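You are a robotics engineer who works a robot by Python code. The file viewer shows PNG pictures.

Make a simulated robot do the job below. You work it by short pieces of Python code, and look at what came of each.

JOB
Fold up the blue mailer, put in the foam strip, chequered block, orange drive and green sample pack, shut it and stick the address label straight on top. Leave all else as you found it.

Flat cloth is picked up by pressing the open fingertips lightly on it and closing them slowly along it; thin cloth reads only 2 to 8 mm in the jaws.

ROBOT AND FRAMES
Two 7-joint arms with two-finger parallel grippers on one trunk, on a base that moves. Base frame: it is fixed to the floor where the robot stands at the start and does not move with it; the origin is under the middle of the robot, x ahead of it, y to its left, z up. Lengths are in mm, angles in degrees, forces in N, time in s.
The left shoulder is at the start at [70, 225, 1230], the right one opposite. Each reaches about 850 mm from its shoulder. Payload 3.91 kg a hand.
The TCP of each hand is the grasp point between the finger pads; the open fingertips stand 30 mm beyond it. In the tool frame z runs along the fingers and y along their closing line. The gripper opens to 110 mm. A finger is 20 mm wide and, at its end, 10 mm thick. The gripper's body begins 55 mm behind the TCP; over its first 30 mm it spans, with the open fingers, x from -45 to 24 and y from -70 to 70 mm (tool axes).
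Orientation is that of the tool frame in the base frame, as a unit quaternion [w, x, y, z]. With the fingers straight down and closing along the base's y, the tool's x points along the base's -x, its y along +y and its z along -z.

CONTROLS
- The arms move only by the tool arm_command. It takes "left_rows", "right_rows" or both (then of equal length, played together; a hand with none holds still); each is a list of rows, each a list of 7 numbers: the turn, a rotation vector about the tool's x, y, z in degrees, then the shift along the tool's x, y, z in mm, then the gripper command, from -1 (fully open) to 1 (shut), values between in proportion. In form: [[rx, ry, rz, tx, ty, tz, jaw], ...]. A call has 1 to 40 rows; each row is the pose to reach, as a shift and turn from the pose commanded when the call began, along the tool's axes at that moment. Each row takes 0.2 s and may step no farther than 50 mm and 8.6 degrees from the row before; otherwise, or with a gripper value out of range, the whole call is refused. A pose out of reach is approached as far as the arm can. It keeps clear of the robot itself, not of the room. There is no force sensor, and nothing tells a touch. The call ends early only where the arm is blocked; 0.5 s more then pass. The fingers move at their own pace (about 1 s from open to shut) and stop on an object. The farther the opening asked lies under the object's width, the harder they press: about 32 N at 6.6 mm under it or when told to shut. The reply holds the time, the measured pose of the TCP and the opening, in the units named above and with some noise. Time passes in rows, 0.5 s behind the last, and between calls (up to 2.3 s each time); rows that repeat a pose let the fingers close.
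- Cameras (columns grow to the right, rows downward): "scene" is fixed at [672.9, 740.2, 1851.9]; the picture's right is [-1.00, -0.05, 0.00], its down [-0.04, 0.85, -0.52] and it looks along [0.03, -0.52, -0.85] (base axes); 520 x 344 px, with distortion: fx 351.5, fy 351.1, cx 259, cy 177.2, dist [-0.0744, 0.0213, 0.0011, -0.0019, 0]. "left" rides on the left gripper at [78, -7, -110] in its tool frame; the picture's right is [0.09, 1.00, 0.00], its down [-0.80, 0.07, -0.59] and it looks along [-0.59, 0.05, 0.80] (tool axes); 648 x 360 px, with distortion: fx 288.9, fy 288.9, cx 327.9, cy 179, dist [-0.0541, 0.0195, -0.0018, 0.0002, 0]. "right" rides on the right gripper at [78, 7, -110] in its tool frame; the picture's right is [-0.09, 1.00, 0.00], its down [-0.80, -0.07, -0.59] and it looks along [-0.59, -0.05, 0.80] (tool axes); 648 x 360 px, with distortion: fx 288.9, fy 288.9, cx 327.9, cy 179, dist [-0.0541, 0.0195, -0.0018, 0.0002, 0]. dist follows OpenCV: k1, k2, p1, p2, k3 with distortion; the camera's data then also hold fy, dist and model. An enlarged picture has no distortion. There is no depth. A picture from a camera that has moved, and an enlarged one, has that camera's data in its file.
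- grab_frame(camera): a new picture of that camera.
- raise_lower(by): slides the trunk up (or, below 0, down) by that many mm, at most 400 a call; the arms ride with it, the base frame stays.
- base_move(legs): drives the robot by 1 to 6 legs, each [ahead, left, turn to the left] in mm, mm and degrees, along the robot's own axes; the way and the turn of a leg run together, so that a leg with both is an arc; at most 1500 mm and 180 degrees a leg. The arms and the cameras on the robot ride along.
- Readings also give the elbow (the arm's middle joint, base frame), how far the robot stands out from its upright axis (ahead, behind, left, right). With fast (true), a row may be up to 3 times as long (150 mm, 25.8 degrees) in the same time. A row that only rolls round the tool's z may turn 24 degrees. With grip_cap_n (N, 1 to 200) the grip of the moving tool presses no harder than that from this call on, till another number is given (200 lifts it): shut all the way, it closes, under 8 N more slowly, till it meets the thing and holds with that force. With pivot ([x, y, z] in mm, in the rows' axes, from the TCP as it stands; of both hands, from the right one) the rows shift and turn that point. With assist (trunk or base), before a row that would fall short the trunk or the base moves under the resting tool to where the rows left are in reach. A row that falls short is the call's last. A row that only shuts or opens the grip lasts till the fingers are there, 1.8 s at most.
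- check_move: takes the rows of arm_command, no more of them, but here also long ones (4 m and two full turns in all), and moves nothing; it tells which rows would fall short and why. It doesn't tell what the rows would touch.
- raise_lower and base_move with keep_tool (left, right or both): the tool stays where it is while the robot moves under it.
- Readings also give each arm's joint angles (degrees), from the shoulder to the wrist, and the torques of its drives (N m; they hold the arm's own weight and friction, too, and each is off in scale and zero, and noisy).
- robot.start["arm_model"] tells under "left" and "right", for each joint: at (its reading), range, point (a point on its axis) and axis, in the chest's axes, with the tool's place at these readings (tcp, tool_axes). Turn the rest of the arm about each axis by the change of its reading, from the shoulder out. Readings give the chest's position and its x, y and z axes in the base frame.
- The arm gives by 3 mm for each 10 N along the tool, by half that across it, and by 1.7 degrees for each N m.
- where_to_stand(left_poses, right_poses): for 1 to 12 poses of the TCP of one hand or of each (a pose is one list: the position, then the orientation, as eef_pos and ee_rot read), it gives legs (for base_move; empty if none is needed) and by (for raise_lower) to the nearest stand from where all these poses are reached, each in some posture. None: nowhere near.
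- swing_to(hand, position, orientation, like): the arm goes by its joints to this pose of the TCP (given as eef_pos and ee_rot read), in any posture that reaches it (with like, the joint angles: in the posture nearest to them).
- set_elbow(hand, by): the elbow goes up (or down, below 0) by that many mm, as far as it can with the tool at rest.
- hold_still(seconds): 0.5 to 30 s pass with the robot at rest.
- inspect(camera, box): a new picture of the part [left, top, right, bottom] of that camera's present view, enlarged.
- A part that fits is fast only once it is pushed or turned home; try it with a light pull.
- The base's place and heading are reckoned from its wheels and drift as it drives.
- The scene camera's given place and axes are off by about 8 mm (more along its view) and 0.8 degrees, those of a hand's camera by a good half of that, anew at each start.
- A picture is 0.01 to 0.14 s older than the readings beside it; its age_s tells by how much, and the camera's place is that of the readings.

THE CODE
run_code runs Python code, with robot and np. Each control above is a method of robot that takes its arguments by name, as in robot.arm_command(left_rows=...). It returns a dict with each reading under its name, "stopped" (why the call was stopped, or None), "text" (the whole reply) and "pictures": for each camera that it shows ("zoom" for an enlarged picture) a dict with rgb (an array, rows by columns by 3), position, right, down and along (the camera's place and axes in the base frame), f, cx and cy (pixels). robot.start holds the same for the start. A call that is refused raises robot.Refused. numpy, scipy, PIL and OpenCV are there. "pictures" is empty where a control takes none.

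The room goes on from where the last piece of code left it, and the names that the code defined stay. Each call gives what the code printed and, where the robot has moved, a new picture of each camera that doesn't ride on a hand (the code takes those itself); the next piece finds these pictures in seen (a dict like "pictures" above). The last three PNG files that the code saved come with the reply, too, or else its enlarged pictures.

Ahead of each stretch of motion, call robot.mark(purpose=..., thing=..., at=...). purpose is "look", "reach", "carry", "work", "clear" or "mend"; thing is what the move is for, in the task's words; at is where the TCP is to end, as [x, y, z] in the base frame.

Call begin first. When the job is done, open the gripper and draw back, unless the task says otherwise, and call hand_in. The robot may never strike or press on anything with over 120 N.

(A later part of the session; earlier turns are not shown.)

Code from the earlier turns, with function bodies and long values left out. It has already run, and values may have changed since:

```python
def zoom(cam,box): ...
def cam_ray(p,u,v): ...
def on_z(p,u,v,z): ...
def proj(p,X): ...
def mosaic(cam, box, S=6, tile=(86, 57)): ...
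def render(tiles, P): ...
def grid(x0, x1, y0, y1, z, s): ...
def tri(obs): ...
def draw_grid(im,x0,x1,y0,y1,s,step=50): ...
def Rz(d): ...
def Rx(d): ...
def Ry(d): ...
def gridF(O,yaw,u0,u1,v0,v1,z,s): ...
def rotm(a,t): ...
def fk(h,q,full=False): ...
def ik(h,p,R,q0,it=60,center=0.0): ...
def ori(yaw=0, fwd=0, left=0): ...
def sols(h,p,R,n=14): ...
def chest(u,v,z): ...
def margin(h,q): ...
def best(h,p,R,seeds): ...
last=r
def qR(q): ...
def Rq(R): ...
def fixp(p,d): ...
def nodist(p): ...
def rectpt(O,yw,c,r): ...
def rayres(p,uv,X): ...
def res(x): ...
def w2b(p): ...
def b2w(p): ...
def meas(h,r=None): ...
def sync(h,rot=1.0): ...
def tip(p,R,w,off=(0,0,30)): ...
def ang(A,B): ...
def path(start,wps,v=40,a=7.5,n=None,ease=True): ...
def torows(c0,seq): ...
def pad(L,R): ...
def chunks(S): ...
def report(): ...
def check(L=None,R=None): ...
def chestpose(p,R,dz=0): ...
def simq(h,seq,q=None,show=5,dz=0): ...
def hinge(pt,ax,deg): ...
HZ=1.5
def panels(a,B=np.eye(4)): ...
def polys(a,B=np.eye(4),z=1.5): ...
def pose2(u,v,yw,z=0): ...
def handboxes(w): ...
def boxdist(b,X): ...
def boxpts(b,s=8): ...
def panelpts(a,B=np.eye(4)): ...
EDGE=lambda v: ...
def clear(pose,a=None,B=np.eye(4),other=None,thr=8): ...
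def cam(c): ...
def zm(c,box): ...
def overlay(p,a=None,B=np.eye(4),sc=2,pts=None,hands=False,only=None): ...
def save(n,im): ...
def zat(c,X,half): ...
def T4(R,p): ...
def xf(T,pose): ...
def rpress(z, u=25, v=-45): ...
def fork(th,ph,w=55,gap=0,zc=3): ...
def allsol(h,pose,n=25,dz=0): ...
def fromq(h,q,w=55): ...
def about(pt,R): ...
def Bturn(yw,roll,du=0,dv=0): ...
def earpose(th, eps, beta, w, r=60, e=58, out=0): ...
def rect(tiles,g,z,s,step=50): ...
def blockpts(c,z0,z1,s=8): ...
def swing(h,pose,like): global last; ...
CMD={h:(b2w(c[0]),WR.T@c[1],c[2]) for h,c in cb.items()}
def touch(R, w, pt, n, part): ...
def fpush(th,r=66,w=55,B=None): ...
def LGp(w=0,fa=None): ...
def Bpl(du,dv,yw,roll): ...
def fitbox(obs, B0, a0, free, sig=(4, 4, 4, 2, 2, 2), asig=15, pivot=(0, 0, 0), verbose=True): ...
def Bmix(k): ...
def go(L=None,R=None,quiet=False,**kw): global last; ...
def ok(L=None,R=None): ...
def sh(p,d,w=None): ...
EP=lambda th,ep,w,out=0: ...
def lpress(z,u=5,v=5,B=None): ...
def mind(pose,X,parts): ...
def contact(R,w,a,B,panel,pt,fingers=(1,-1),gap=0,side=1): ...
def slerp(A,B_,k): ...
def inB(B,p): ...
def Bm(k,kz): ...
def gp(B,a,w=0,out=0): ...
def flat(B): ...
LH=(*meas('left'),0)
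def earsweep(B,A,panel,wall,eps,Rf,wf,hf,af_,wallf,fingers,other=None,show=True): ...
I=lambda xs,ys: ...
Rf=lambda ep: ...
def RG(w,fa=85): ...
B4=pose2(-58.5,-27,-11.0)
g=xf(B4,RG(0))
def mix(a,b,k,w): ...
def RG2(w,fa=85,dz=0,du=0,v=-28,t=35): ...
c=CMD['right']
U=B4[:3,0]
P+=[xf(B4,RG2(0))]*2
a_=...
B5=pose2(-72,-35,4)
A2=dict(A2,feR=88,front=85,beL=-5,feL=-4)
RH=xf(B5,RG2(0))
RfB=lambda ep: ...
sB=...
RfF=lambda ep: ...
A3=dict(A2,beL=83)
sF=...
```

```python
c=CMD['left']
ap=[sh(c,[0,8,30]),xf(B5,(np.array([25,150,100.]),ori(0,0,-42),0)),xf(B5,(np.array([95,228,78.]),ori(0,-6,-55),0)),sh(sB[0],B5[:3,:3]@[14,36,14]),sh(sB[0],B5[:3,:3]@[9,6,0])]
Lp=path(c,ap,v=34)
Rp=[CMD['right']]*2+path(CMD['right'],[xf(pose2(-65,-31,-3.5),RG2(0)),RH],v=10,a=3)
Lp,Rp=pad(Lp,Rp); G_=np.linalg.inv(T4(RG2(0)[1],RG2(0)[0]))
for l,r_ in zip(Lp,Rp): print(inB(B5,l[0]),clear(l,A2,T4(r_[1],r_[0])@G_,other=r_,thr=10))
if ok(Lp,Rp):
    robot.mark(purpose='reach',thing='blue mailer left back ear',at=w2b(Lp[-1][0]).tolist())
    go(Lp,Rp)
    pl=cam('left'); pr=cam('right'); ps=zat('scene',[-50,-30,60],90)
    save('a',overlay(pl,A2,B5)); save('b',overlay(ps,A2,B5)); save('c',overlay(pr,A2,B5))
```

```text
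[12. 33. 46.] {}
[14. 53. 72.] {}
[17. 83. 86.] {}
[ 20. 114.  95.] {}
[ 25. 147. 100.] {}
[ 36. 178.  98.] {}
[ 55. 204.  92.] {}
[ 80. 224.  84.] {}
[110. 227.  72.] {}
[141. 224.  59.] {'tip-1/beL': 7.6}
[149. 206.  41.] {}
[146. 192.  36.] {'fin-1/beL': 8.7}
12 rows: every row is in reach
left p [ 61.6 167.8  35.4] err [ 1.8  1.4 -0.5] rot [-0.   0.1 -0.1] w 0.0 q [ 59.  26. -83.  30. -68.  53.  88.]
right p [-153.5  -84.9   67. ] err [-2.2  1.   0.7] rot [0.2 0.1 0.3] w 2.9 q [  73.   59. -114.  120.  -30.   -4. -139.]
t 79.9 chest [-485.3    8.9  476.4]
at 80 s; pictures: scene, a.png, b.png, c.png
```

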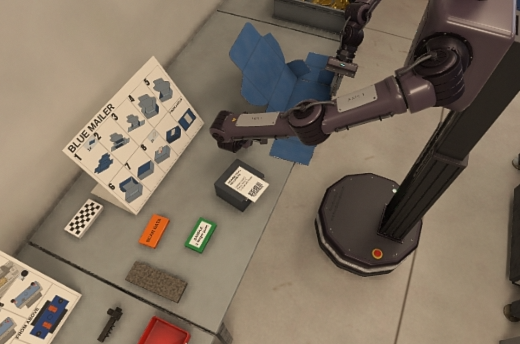

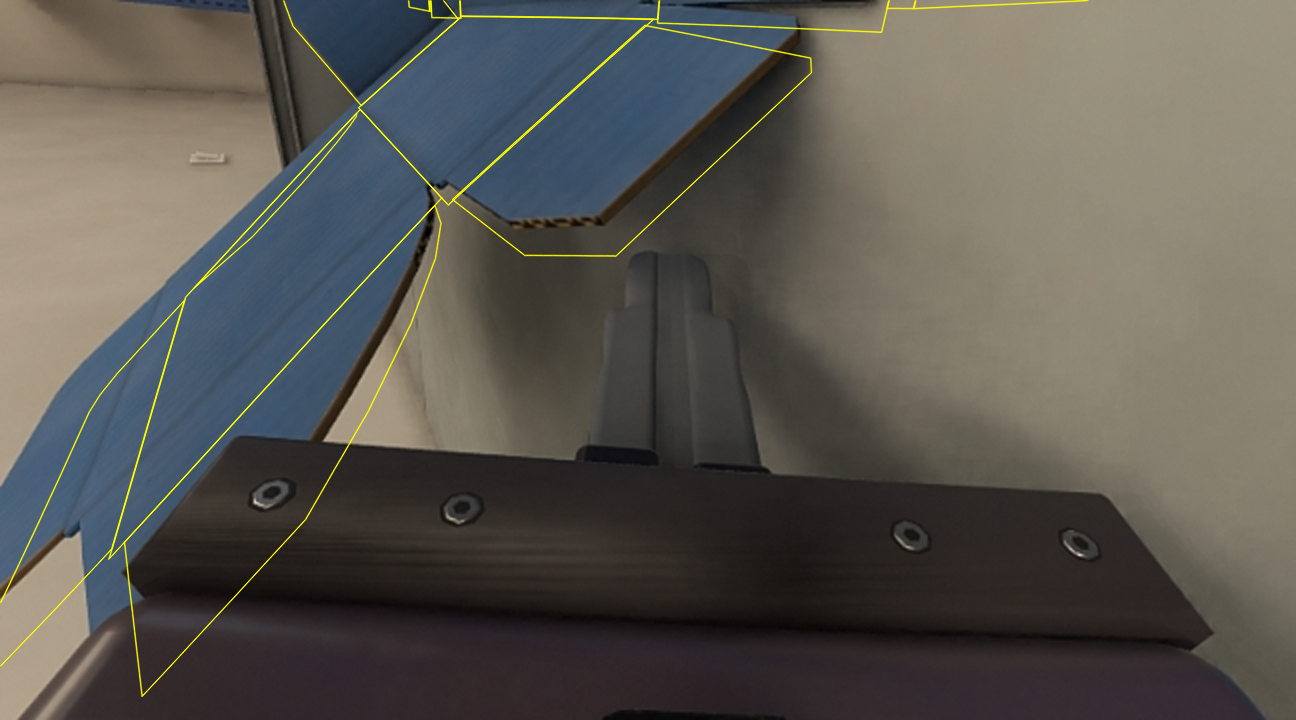

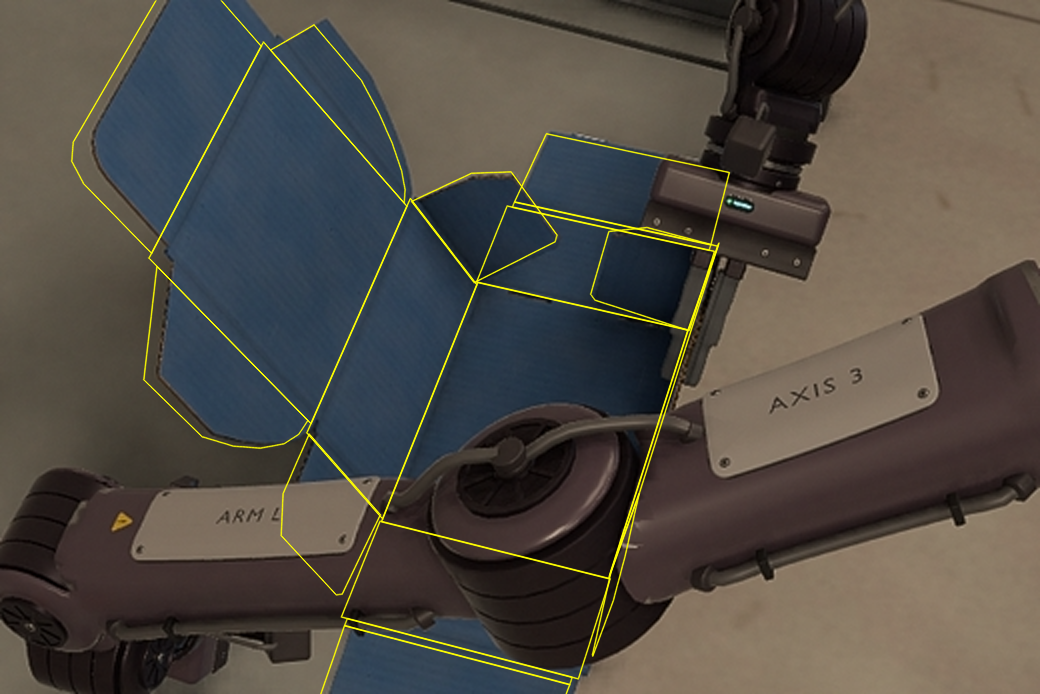

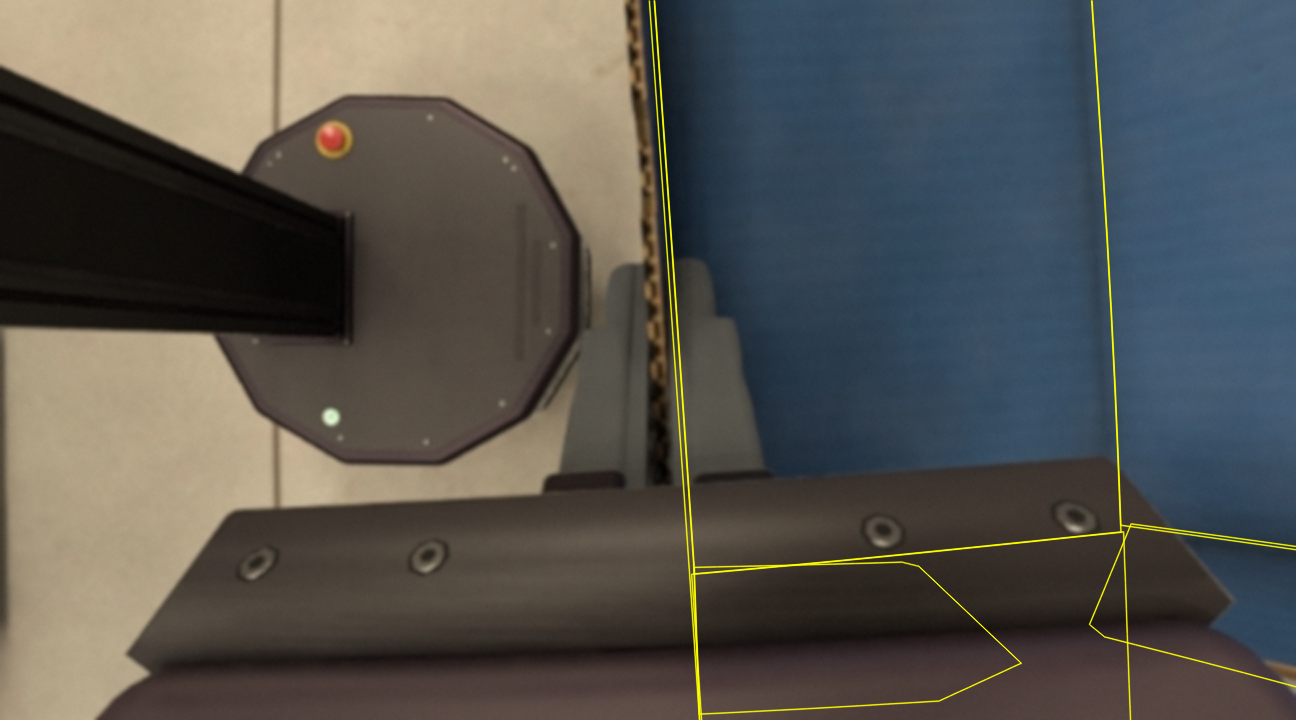

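```python
obs=[(pl,(603,220),'beL',(141.4,187,1.5)),(pl,(444,184),'back',(160,115.6,1.5)),(pl,(514,222),'beL',(154.5,163,1.5)),(pl,(72,533),'lid',(310,107.4,1.5)),(ps,(550,133),'inR',(70.4,-289)),(ps,(166,251),'lid',(310,107.4)),(pr,(636,60),'front',(-160,-2,1.5))]
Bf,af=fitbox(obs[:-1],pose2(-75,-34.5,4.4),dict(A2,back=52),['back','lid','beL'],sig=(3,3,0.5,0.3,0.3,1),asig=6)
B5=flat(Bf); A2.update(back=af['back'],lid=af['lid']); sync('left',0.5); sync('right',0.3); RH=CMD['right']
sB=earsweep(B5,A2,'beL','back',[-5,10,26,42,58,74,90,105,120,135,150,162,171],RfB,lambda e:0,I([-5,40,90,170],[52,28,18,22]),I([0,1],[50,50]),I([-5,30,90,130,171],[52,59,61,54,46]),(1,-1),RH,show=False)
sB2=earsweep(B5,A2,'beL','back',[150,125,100,78],RfB,lambda e:0,lambda e:24,lambda e:50,lambda e:50,(1,-1),RH,show=False)
outp=xf(B5,(np.array([25,205,68.]),ori(0,3,-49),0))
P1=path(CMD['left'],sB,v=16,a=6); P2=path(sB[-1],sB2+[outp],v=24)
if ok(P1+P2,None):
    robot.mark(purpose='work',thing='blue mailer left back ear',at=w2b(sB[-1][0]).tolist())
    go(P1)
    save('a',overlay(cam('left'),dict(A2,beL=171,back=47),B5))
    go(P2)
    a_=dict(A2,beL=83,back=50); save('b',overlay(cam('left'),a_,B5)); save('c',overlay(zat('scene',[-50,-30,60],90),a_,B5))
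```

```text
dx [-0.9 -3.4 -0.1  0.   0.1 -0.2] {'back': 50.9, 'lid': -2.0, 'beL': -3.4} res [0.6 0.7 0.5 0.4 0.3 0.2]
B [-75.7 -38.   -0.1] [4.2 0.1 0. ]
22 rows: every row is in reach
left p [-9.4 54.6 48.4] err [-1.1 -0.7 -0.1] rot [-0.1 -0.2 -0.2] w 0.0 q [ 28.  41. -52.  91. -45.  -1. 115.]
right p [-153.1  -84.3   68.5] err [0.4 0.6 1.5] rot [ 0.2 -0.2 -0. ] w 2.9 q [  73.   59. -114.  120.  -30.   -4. -139.]
t 84.1 chest [-484.4    8.7  478.3]
left p [-65.8 169.   69.2] err [-0.2  0.7  1.2] rot [ 0.1 -0.2 -0.2] w 0.0 q [ 22.  61. -47. 101. -49.  13. 115.]
right p [-153.9  -85.5   67.1] err [-0.4 -0.7  0.1] rot [0.1 0.1 0.3] w 2.9 q [  73.   59. -114.  120.  -30.   -4. -139.]
t 86.0 chest [-485.7    9.5  477.5]
at 86 s; pictures: scene, a.png, b.png, c.png
```

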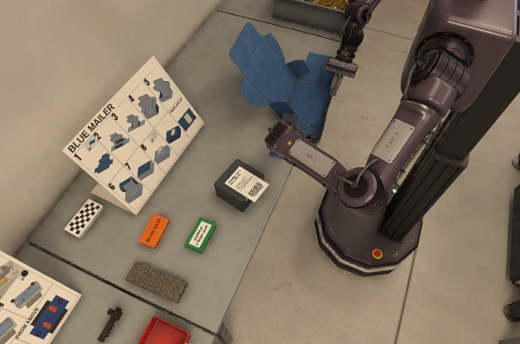

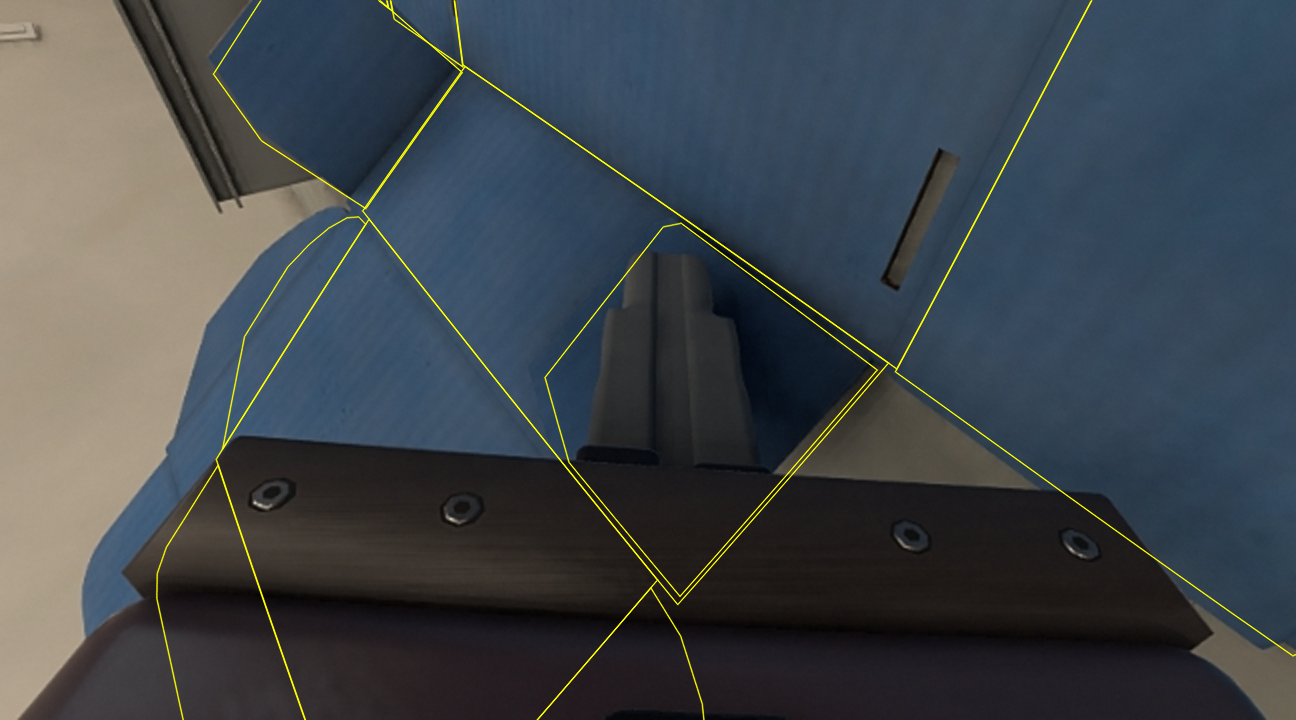

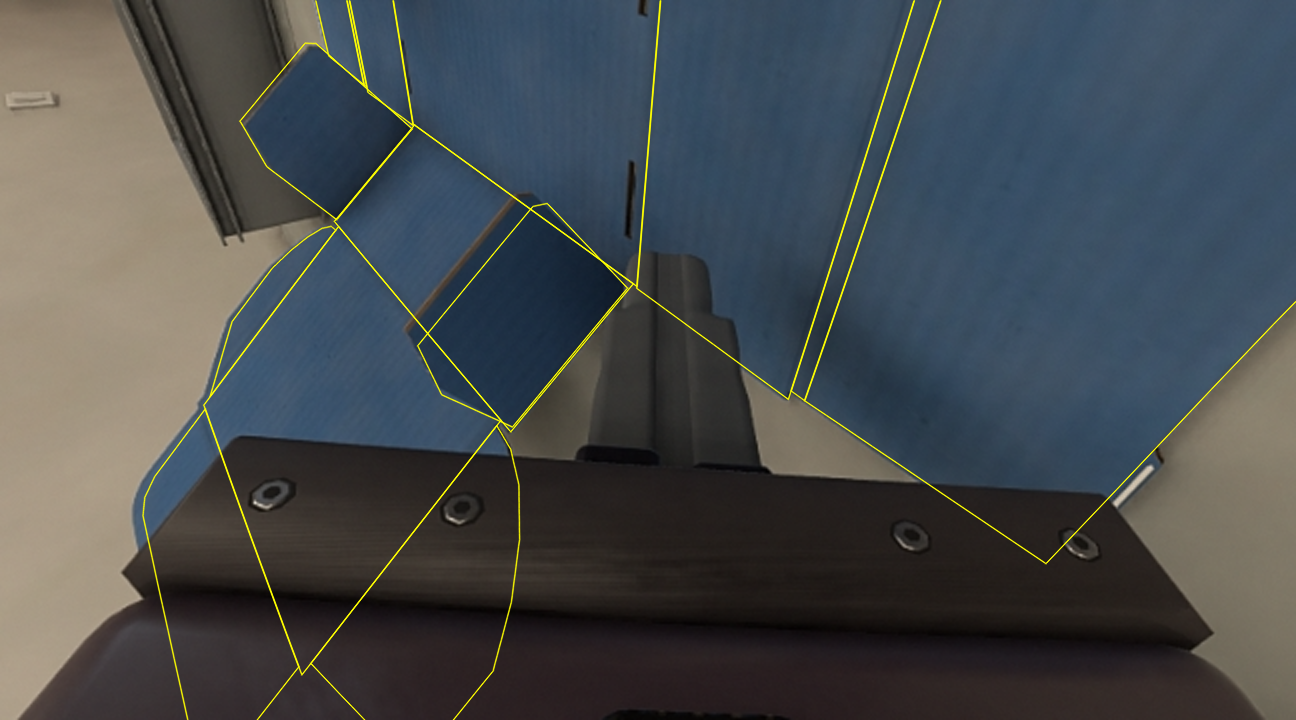

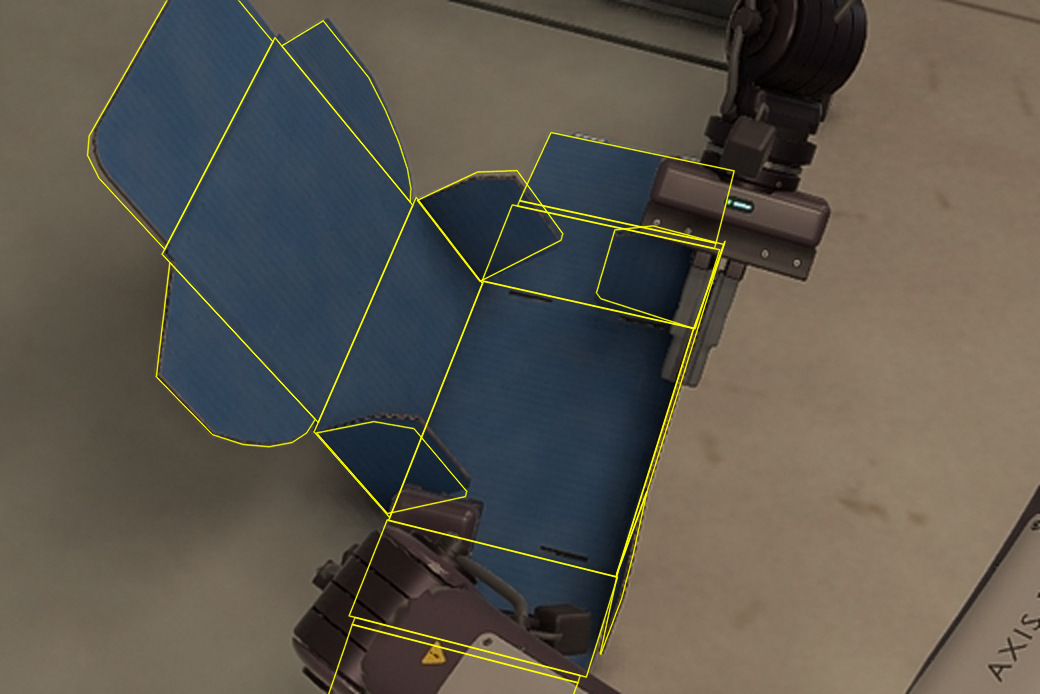

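```python
sync('left',0.5); A3=dict(A2,beL=90,back=50.5)
RfF=lambda ep:ori(np.interp(ep,[-4,60],[-62,-90]),np.interp(ep,[0,90,160],[6,0,-14]),-42)
sF=earsweep(B5,A3,'feL','front',[-4,12,28,44,60,76,92,108,124,140,155,166,172],RfF,lambda e:0,I([0,90],[32,30]),I([0,1],[50,50]),lambda e:85,(1,-1),RH)
sF2=earsweep(B5,A3,'feL','front',[150,125,102],RfF,lambda e:0,I([102,150],[62,38]),lambda e:46,lambda e:85,(1,-1),RH)
def LG2(w,fa=88,dz=0,du=0,v=42,t=33): return sh(xf(hinge((-77,0,HZ),(0,1,0),fa-90),tip((-77,v,44),ori(-90,0,-t),w)),[du,0,dz])
ap=[xf(B5,(np.array([-45,238,68.]),ori(-25,4,-46),0)),xf(B5,(np.array([-112,232,60.]),ori(-52,6,-43),0)),sh(sF[0],B5[:3,:3]@[-12,10,0])]
P0=path(CMD['left'],ap,v=32,ease=False); P1=path(ap[-1],sF,v=17)
P2=path(sF[-1],sF2+[xf(B5,LG2(10,85,dz=56,du=34,v=112,t=40)),xf(B5,LG2(40,85,dz=56,du=6,v=65,t=35)),xf(B5,LG2(40,85,dz=20)),xf(B5,LG2(22,85))],v=24)
print([clear(p_,A3,B5) for p_ in P0])
for p_ in P2: print(inB(B5,p_[0]),round(p_[2]),clear(p_,dict(A3,feL=88),B5,other=RH))
simq('left',P0+P1+P2,show=5); ok(P0+P1+P2,None)
```

```text
-4 [-105.  181.   51.] {}
12 [-86. 185.  53.] {}
28 [-71. 184.  54.] {}
44 [-56. 178.  55.] {}
60 [-44. 170.  55.] {}
76 [-34. 156.  56.] {}
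92 [-29. 142.  56.] {}
108 [-27. 129.  56.] {}
124 [-28. 115.  56.] {}
140 [-32. 103.  55.] {}
155 [-42.  92.  54.] {}
166 [-49.  87.  53.] {}
172 [-54.  85.  52.] {}
150 [-41.  99.  62.] {}
125 [-33. 117.  76.] {}
102 [-34. 134.  87.] {}
[{}, {}, {}, {}, {}, {}, {}, {}, {}]
[-46.  93.  58.] 0 {'fin+1/feL': -8.4, 'fin-1/feL': -8.3}
[-35. 109.  70.] 0 {'tip+1/feL': 0.8, 'fin+1/feL': -8.1, 'tip-1/feL': -0.2, 'fin-1/feL': -7.8}
[-33. 128.  82.] 0 {'tip+1/feL': -5.9, 'fin+1/feL': 2.2, 'tip-1/feL': -5.8, 'fin-1/feL': 2.0}
[-38. 134. 101.] 4 {'tip+1/feL': -5.3, 'tip-1/feL': -5.4}
[-47. 132. 122.] 9 {}
[-62. 115. 124.] 23 {'tip-1/front': 7.6}
[-72.  95. 124.] 33 {'tip-1/front': 7.3}
[-79.  74. 120.] 40 {}
[-82.  61. 102.] 40 {}
[-83.  58.  79.] 31 {}
[-83.  58.  69.] 22 {}
   l 0 [-87. 181.  69.] [ 19.  66. -47. 105. -46.  13. 109.] m 38.0 
   l 5 [-189.  192.   64.] [  4.  83. -51. 123. -25.   7.  75.] m 21.0 
   l 10 [-184.  138.   52.] [  8.  72. -53. 123. -31.  -5.  52.] m 21.0 
   l 15 [-117.  107.   56.] [ 24.  58. -55. 110. -49.  -2.  33.] m 34.0 
   l 20 [-136.   43.   52.] [ 41.  46. -70. 102. -57.   4.  40.] m 27.0 
   l 25 [-132.   90.  122.] [ 40.  65. -67. 125. -45.  -7.  45.] m 19.0 
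   l 30 [-163.   14.   79.] [ 40.  47. -75. 122. -48. -28.  50.] m 22.0 
   l 31 [-163.   14.   69.] [ 39.  47. -75. 120. -47. -28.  48.] m 24.0 
32 rows: every row is in reach
at 86 s; pictures: scene
```

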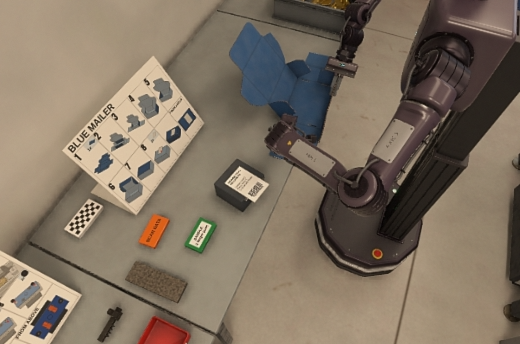

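```python
robot.mark(purpose='work',thing='blue mailer left front ear',at=w2b(sF[-1][0]).tolist())
go(P0+P1)
save('a',overlay(cam('left'),dict(A3,feL=171),B5))
robot.mark(purpose='reach',thing='blue mailer front wall',at=w2b(P2[-1][0]).tolist())
go(P2)
a_=dict(A3,feL=88); save('b',overlay(cam('left'),a_,B5)); save('c',overlay(zat('scene',[-50,-30,60],90),a_,B5))
```

```text
left p [-134.8   42.2   53.5] err [ 1.2 -0.4  1. ] rot [0.2 0.1 0.2] w 0.0 q [ 33.  44. -60. 101. -62.   0.  36.]
right p [-153.2  -85.1   66.7] err [ 0.3 -0.2 -0.3] rot [ 0.1 -0.1  0.3] w 2.9 q [  73.   59. -114.  120.  -30.   -4. -139.]
t 90.5 chest [-485.9    8.5  477.4]
left p [-163.    14.2   68.3] err [-0.4 -0.  -0.6] rot [-0.3  0.2 -0.2] w 22.2 q [ 27.  44. -62. 119. -52. -31.  42.]
right p [-154.5  -83.9   66.8] err [-1.   0.9 -0.2] rot [ 0.1 -0.1  0.3] w 2.9 q [  73.   59. -114.  120.  -30.   -4. -139.]
t 93.3 chest [-486.     8.3  477.4]
at 93 s; pictures: scene, a.png, b.png, c.png
```

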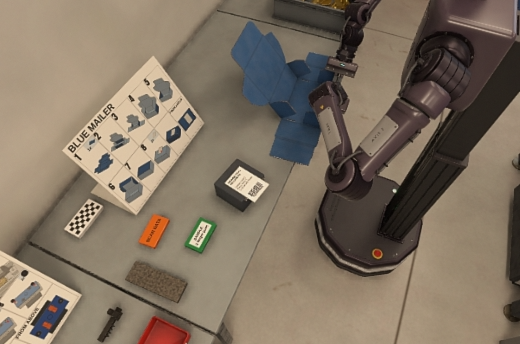

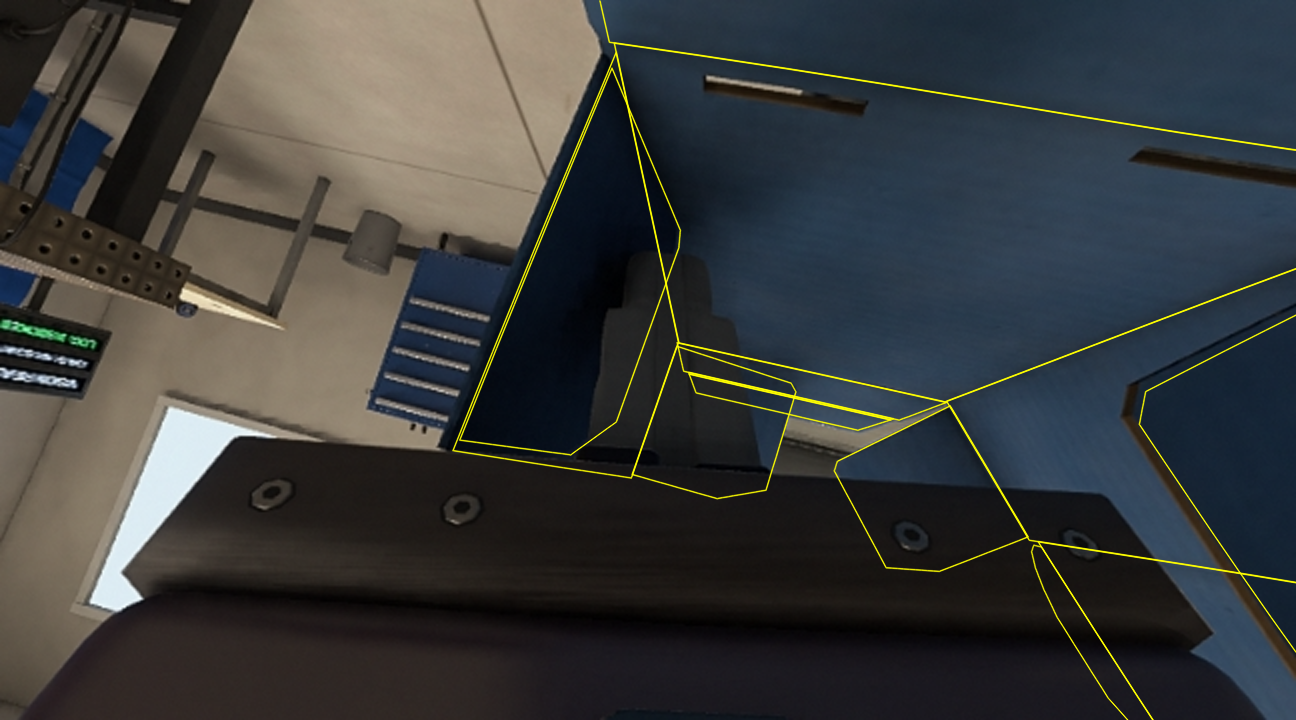

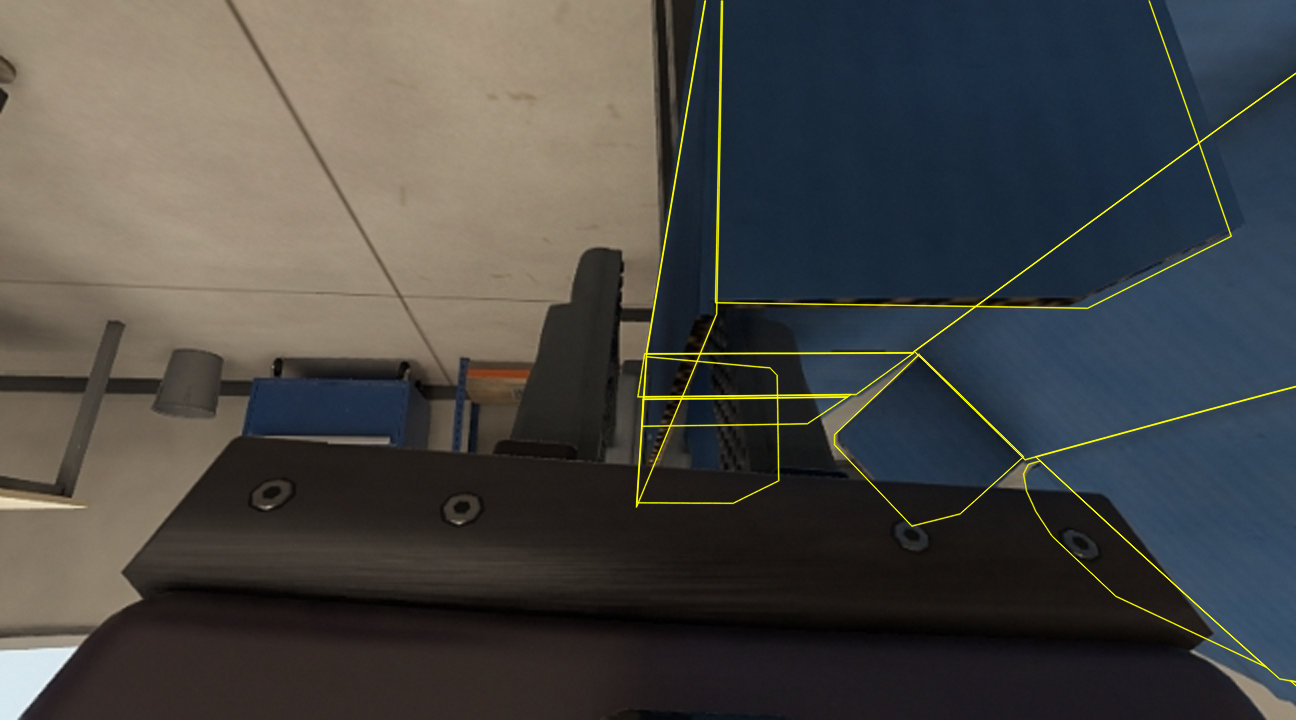

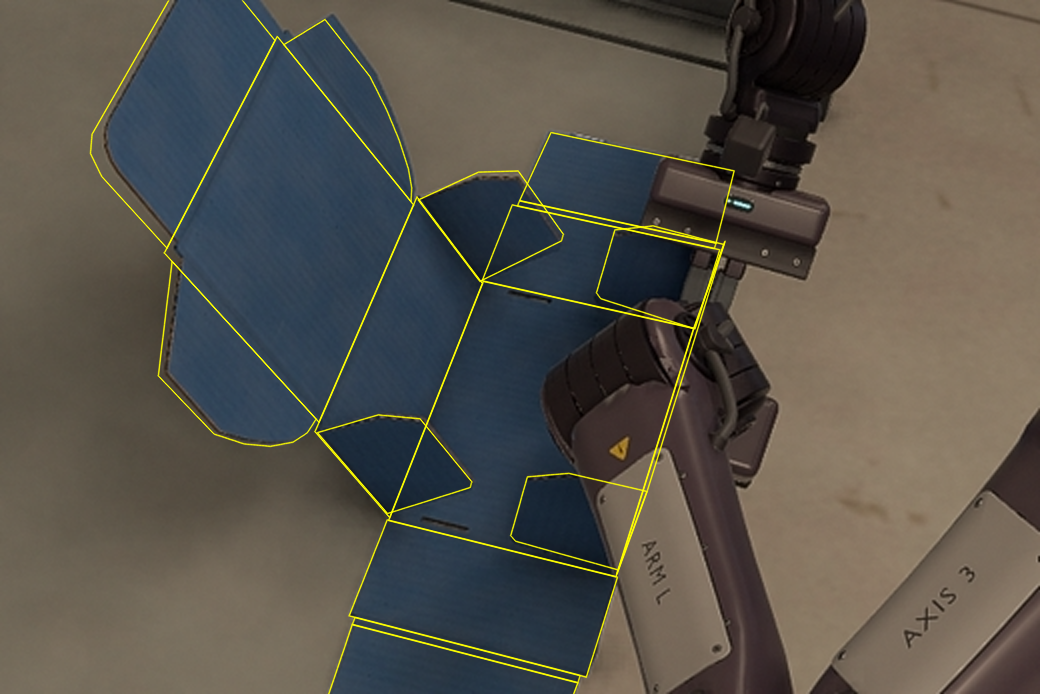

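```python
A3=dict(A3,feL=88,back=52,beR=85,lid=-1); sync('left',0.5); sync('right',0.5)
RB=ori(-90,0,87); WB=76; print(RB.round(2))
def bars(back,off=(0,0,0),B=None,a=39,w=WB,vt=-123):
    T=panels({'back':back,'beR':90})[0]['beR']; P=(T@np.array([77+78.6,-115-a,HZ,1]))[:3]
    p=P-RB@np.array([-10,w/2,8]); p[1]=vt
    return xf(B5 if B is None else B,(p+np.array(off,float),RB,w))
c=CMD['right']; U=B5[:3,0]
Rp=[c,c,sh(c,[0,0,0],25),sh(c,[0,0,0],40)]+path(sh(c,[0,0,0],40),[xf(B5,RG2(50,dz=52,v=-55,t=38)),xf(B5,(np.array([-35,-150,135.]),ori(-90,0,60),WB)),xf(B5,(np.array([45,-172,118.]),ori(-90,0,82),WB)),bars(52,(9,-22,9)),bars(52,(7,0,7))],v=30)
g=xf(B5,LG2(0,85))
Lp=[g]*9+path(g,[xf(B5,LG2(0,89))],v=2,a=1.5)
Lp,Rp=pad(Lp,Rp)
for l,r_ in zip(Lp,Rp): print(inB(B5,r_[0]),round(r_[2]),clear(r_,A3,B5,other=l))
simq('right',Rp,show=4)
if ok(Lp,Rp):
    robot.mark(purpose='reach',thing='blue mailer right ears',at=w2b(Rp[-1][0]).tolist())
    go(Lp,Rp); A3['front']=89
    pr=cam('right'); ps=zat('scene',[-50,-60,60],70); pl=cam('left')
    save('a',overlay(pr,A3,B5)); save('b',overlay(ps,A3,B5)); save('c',overlay(pl,A3,B5))
```

```text
[[-0.    1.    0.  ]
 [ 0.05  0.    1.  ]
 [ 1.    0.   -0.05]]
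[-82. -40.  67.] 0 {'tip+1/front': -0.8, 'fin+1/front': -0.7, 'tip-1/front': -2.3, 'fin-1/front': -2.3}
[-82. -40.  67.] 0 {'tip+1/front': -0.8, 'fin+1/front': -0.7, 'tip-1/front': -2.3, 'fin-1/front': -2.3}
[-82. -40.  67.] 25 {}
[-82. -40.  67.] 40 {}
[-82. -46.  81.] 42 {}
[-83. -60. 105.] 46 {}
[-82. -81. 121.] 53 {}
[ -72. -106.  128.] 61 {}
[ -57. -130.  133.] 67 {}
[ -37. -149.  135.] 75 {}
[ -14. -159.  133.] 76 {}
[  13. -166.  128.] 76 {}
[  38. -171.  120.] 76 {}
[  59. -161.  111.] 76 {}
[  66. -135.  106.] 76 {}
[  64. -123.  105.] 76 {}
   r 0 [-154.  -84.   67.] [  69.   59. -108.  120.  -33.   -5. -140.] m 24.0 
   r 4 [-154.  -90.   81.] [  63.   63.  -99.  121.  -38.   -4. -141.] m 23.0 
   r 8 [-123. -172.  133.] [  64.   76.  -93.  112.  -39.   30. -149.] m 23.0 
   r 12 [ -25. -206.  120.] [  65.   58. -106.   75.   -9.   71. -138.] m 34.0 
   r 15 [  -3. -156.  105.] [  57.   47. -103.   65.   11.   74. -123.] m 41.0 
16 rows: every row is in reach
left p [-156.8   15.1   69.5] err [1.1 0.6 0.4] rot [-0.1 -0.1  0.2] w 2.8 q [ 28.  43. -61. 117. -56. -28.  46.]
right p [  -2.1 -157.3  105.7] err [ 1.2 -1.3  0.8] rot [ 0.2 -0.   0.3] w 75.1 q [  54.   48.  -94.   65.  -12.   75. -141.]
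t 98.0 chest [-485.4    8.5  477.3]
at 98 s; pictures: scene, a.png, b.png, c.png
```

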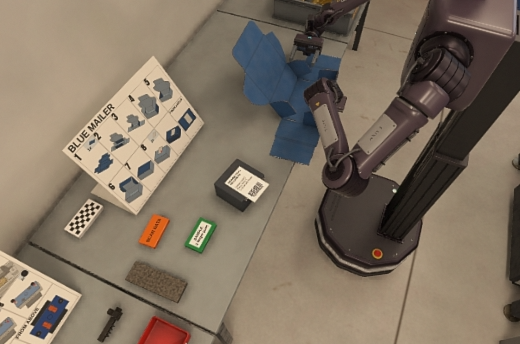

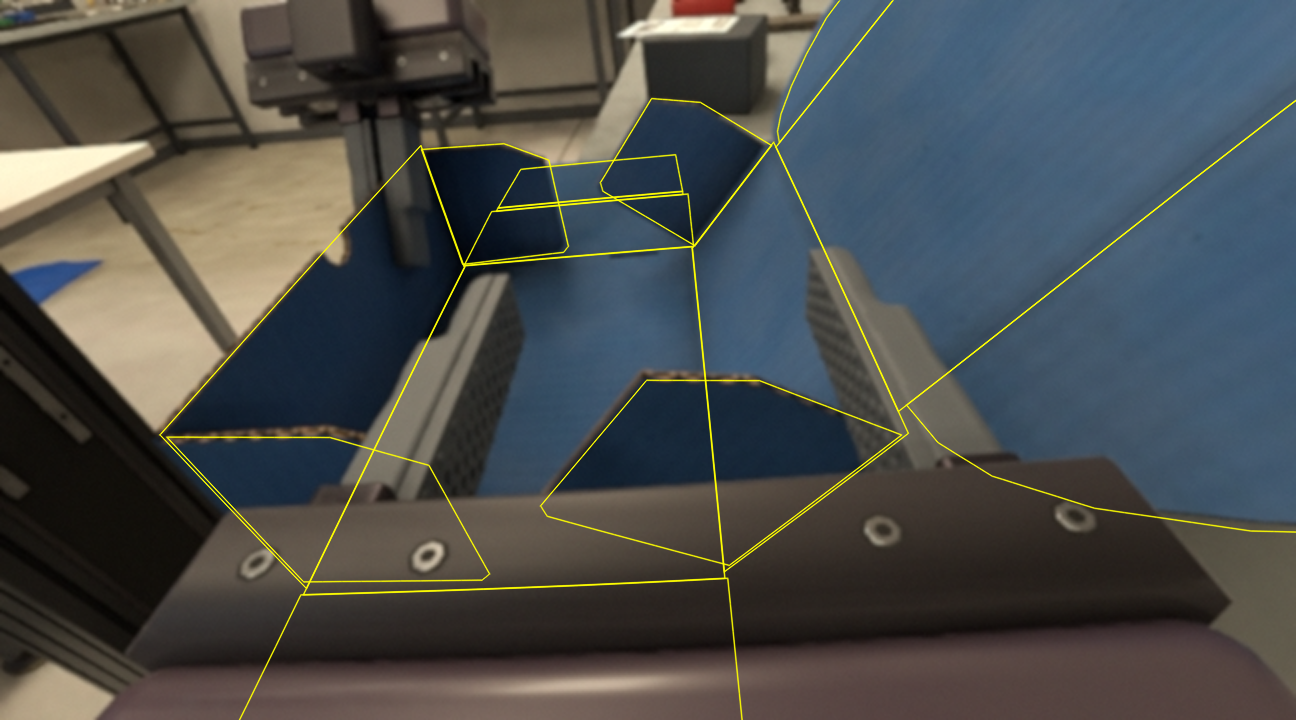

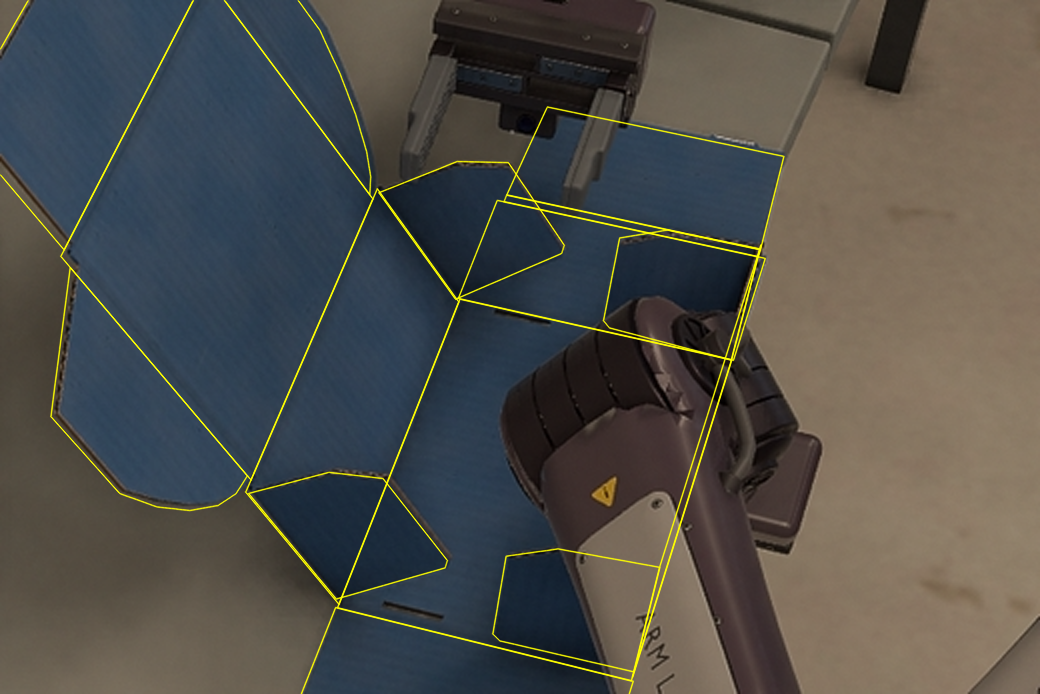

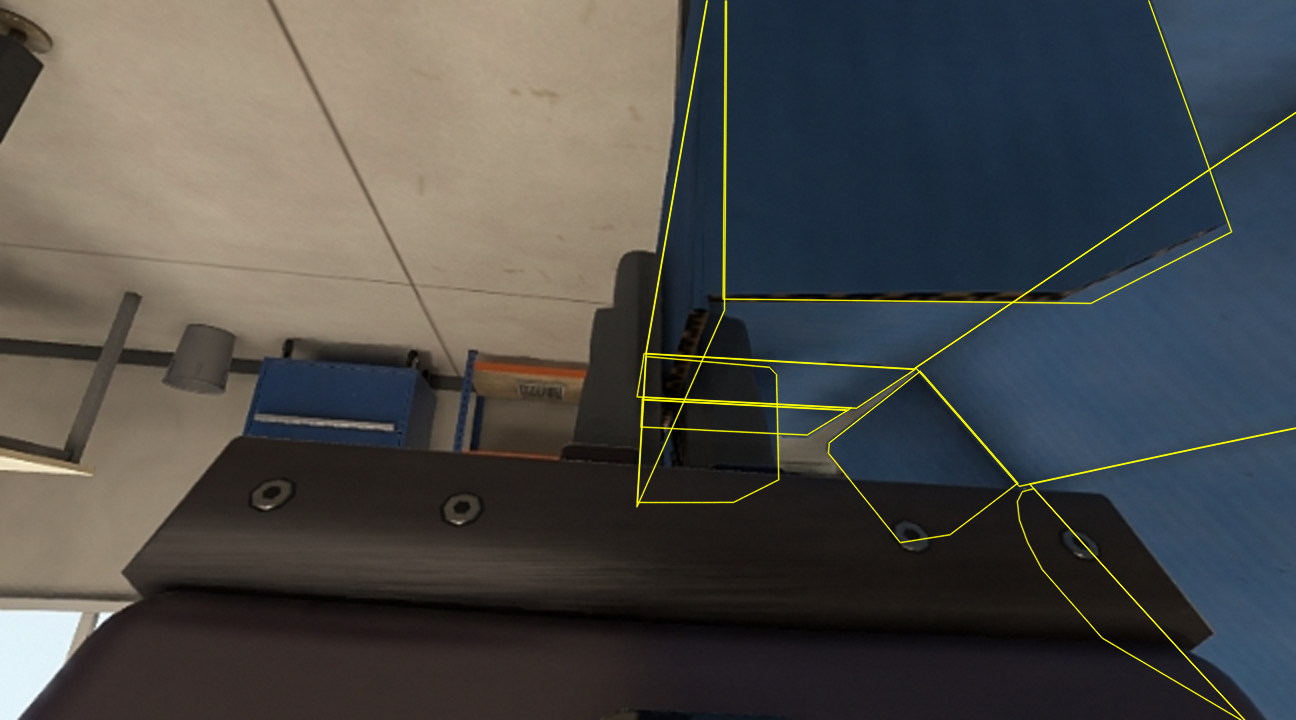

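```python
sync('right',0.6)
wp=[bars(53,(0,0,0))]+[bars(b,(0,0,-0.3)) for b in (58,64,70,76,82,86)]+[bars(88,(0,0,-0.8))]
Rp=path(CMD['right'],wp,v=9)
if ok(None,Rp):
    robot.mark(purpose='work',thing='blue mailer back wall',at=w2b(Rp[-1][0]).tolist())
    go(None,Rp); A3.update(back=88,lid=0,beR=87)
    print(last['right_joint torques'])
    pr=cam('right'); ps=zat('scene',[-70,-30,100],80); pl=cam('left')
    save('a',overlay(pr,A3,B5)); save('b',overlay(ps,A3,B5)); save('c',overlay(pl,A3,B5))
```

```text
9 rows: every row is in reach
left p [-156.9   15.1   69.5] err [1.  0.6 0.4] rot [-0.2 -0.3  0.3] w 2.8 q [ 28.  43. -61. 117. -56. -28.  46.]
right p [ -63.7 -158.7   91.2] err [0.3 1.7 0.2] rot [ 0.4 -0.3  0.1] w 74.5 q [  49.   55.  -95.   76.   -9.   71. -144.]
t 100.2 chest [-485.4    8.2  478. ]
[9.16, 5.86, 4.68, 1.05, 0.39, 0.02, 0.16]
at 100 s; pictures: scene, a.png, b.png, c.png
```

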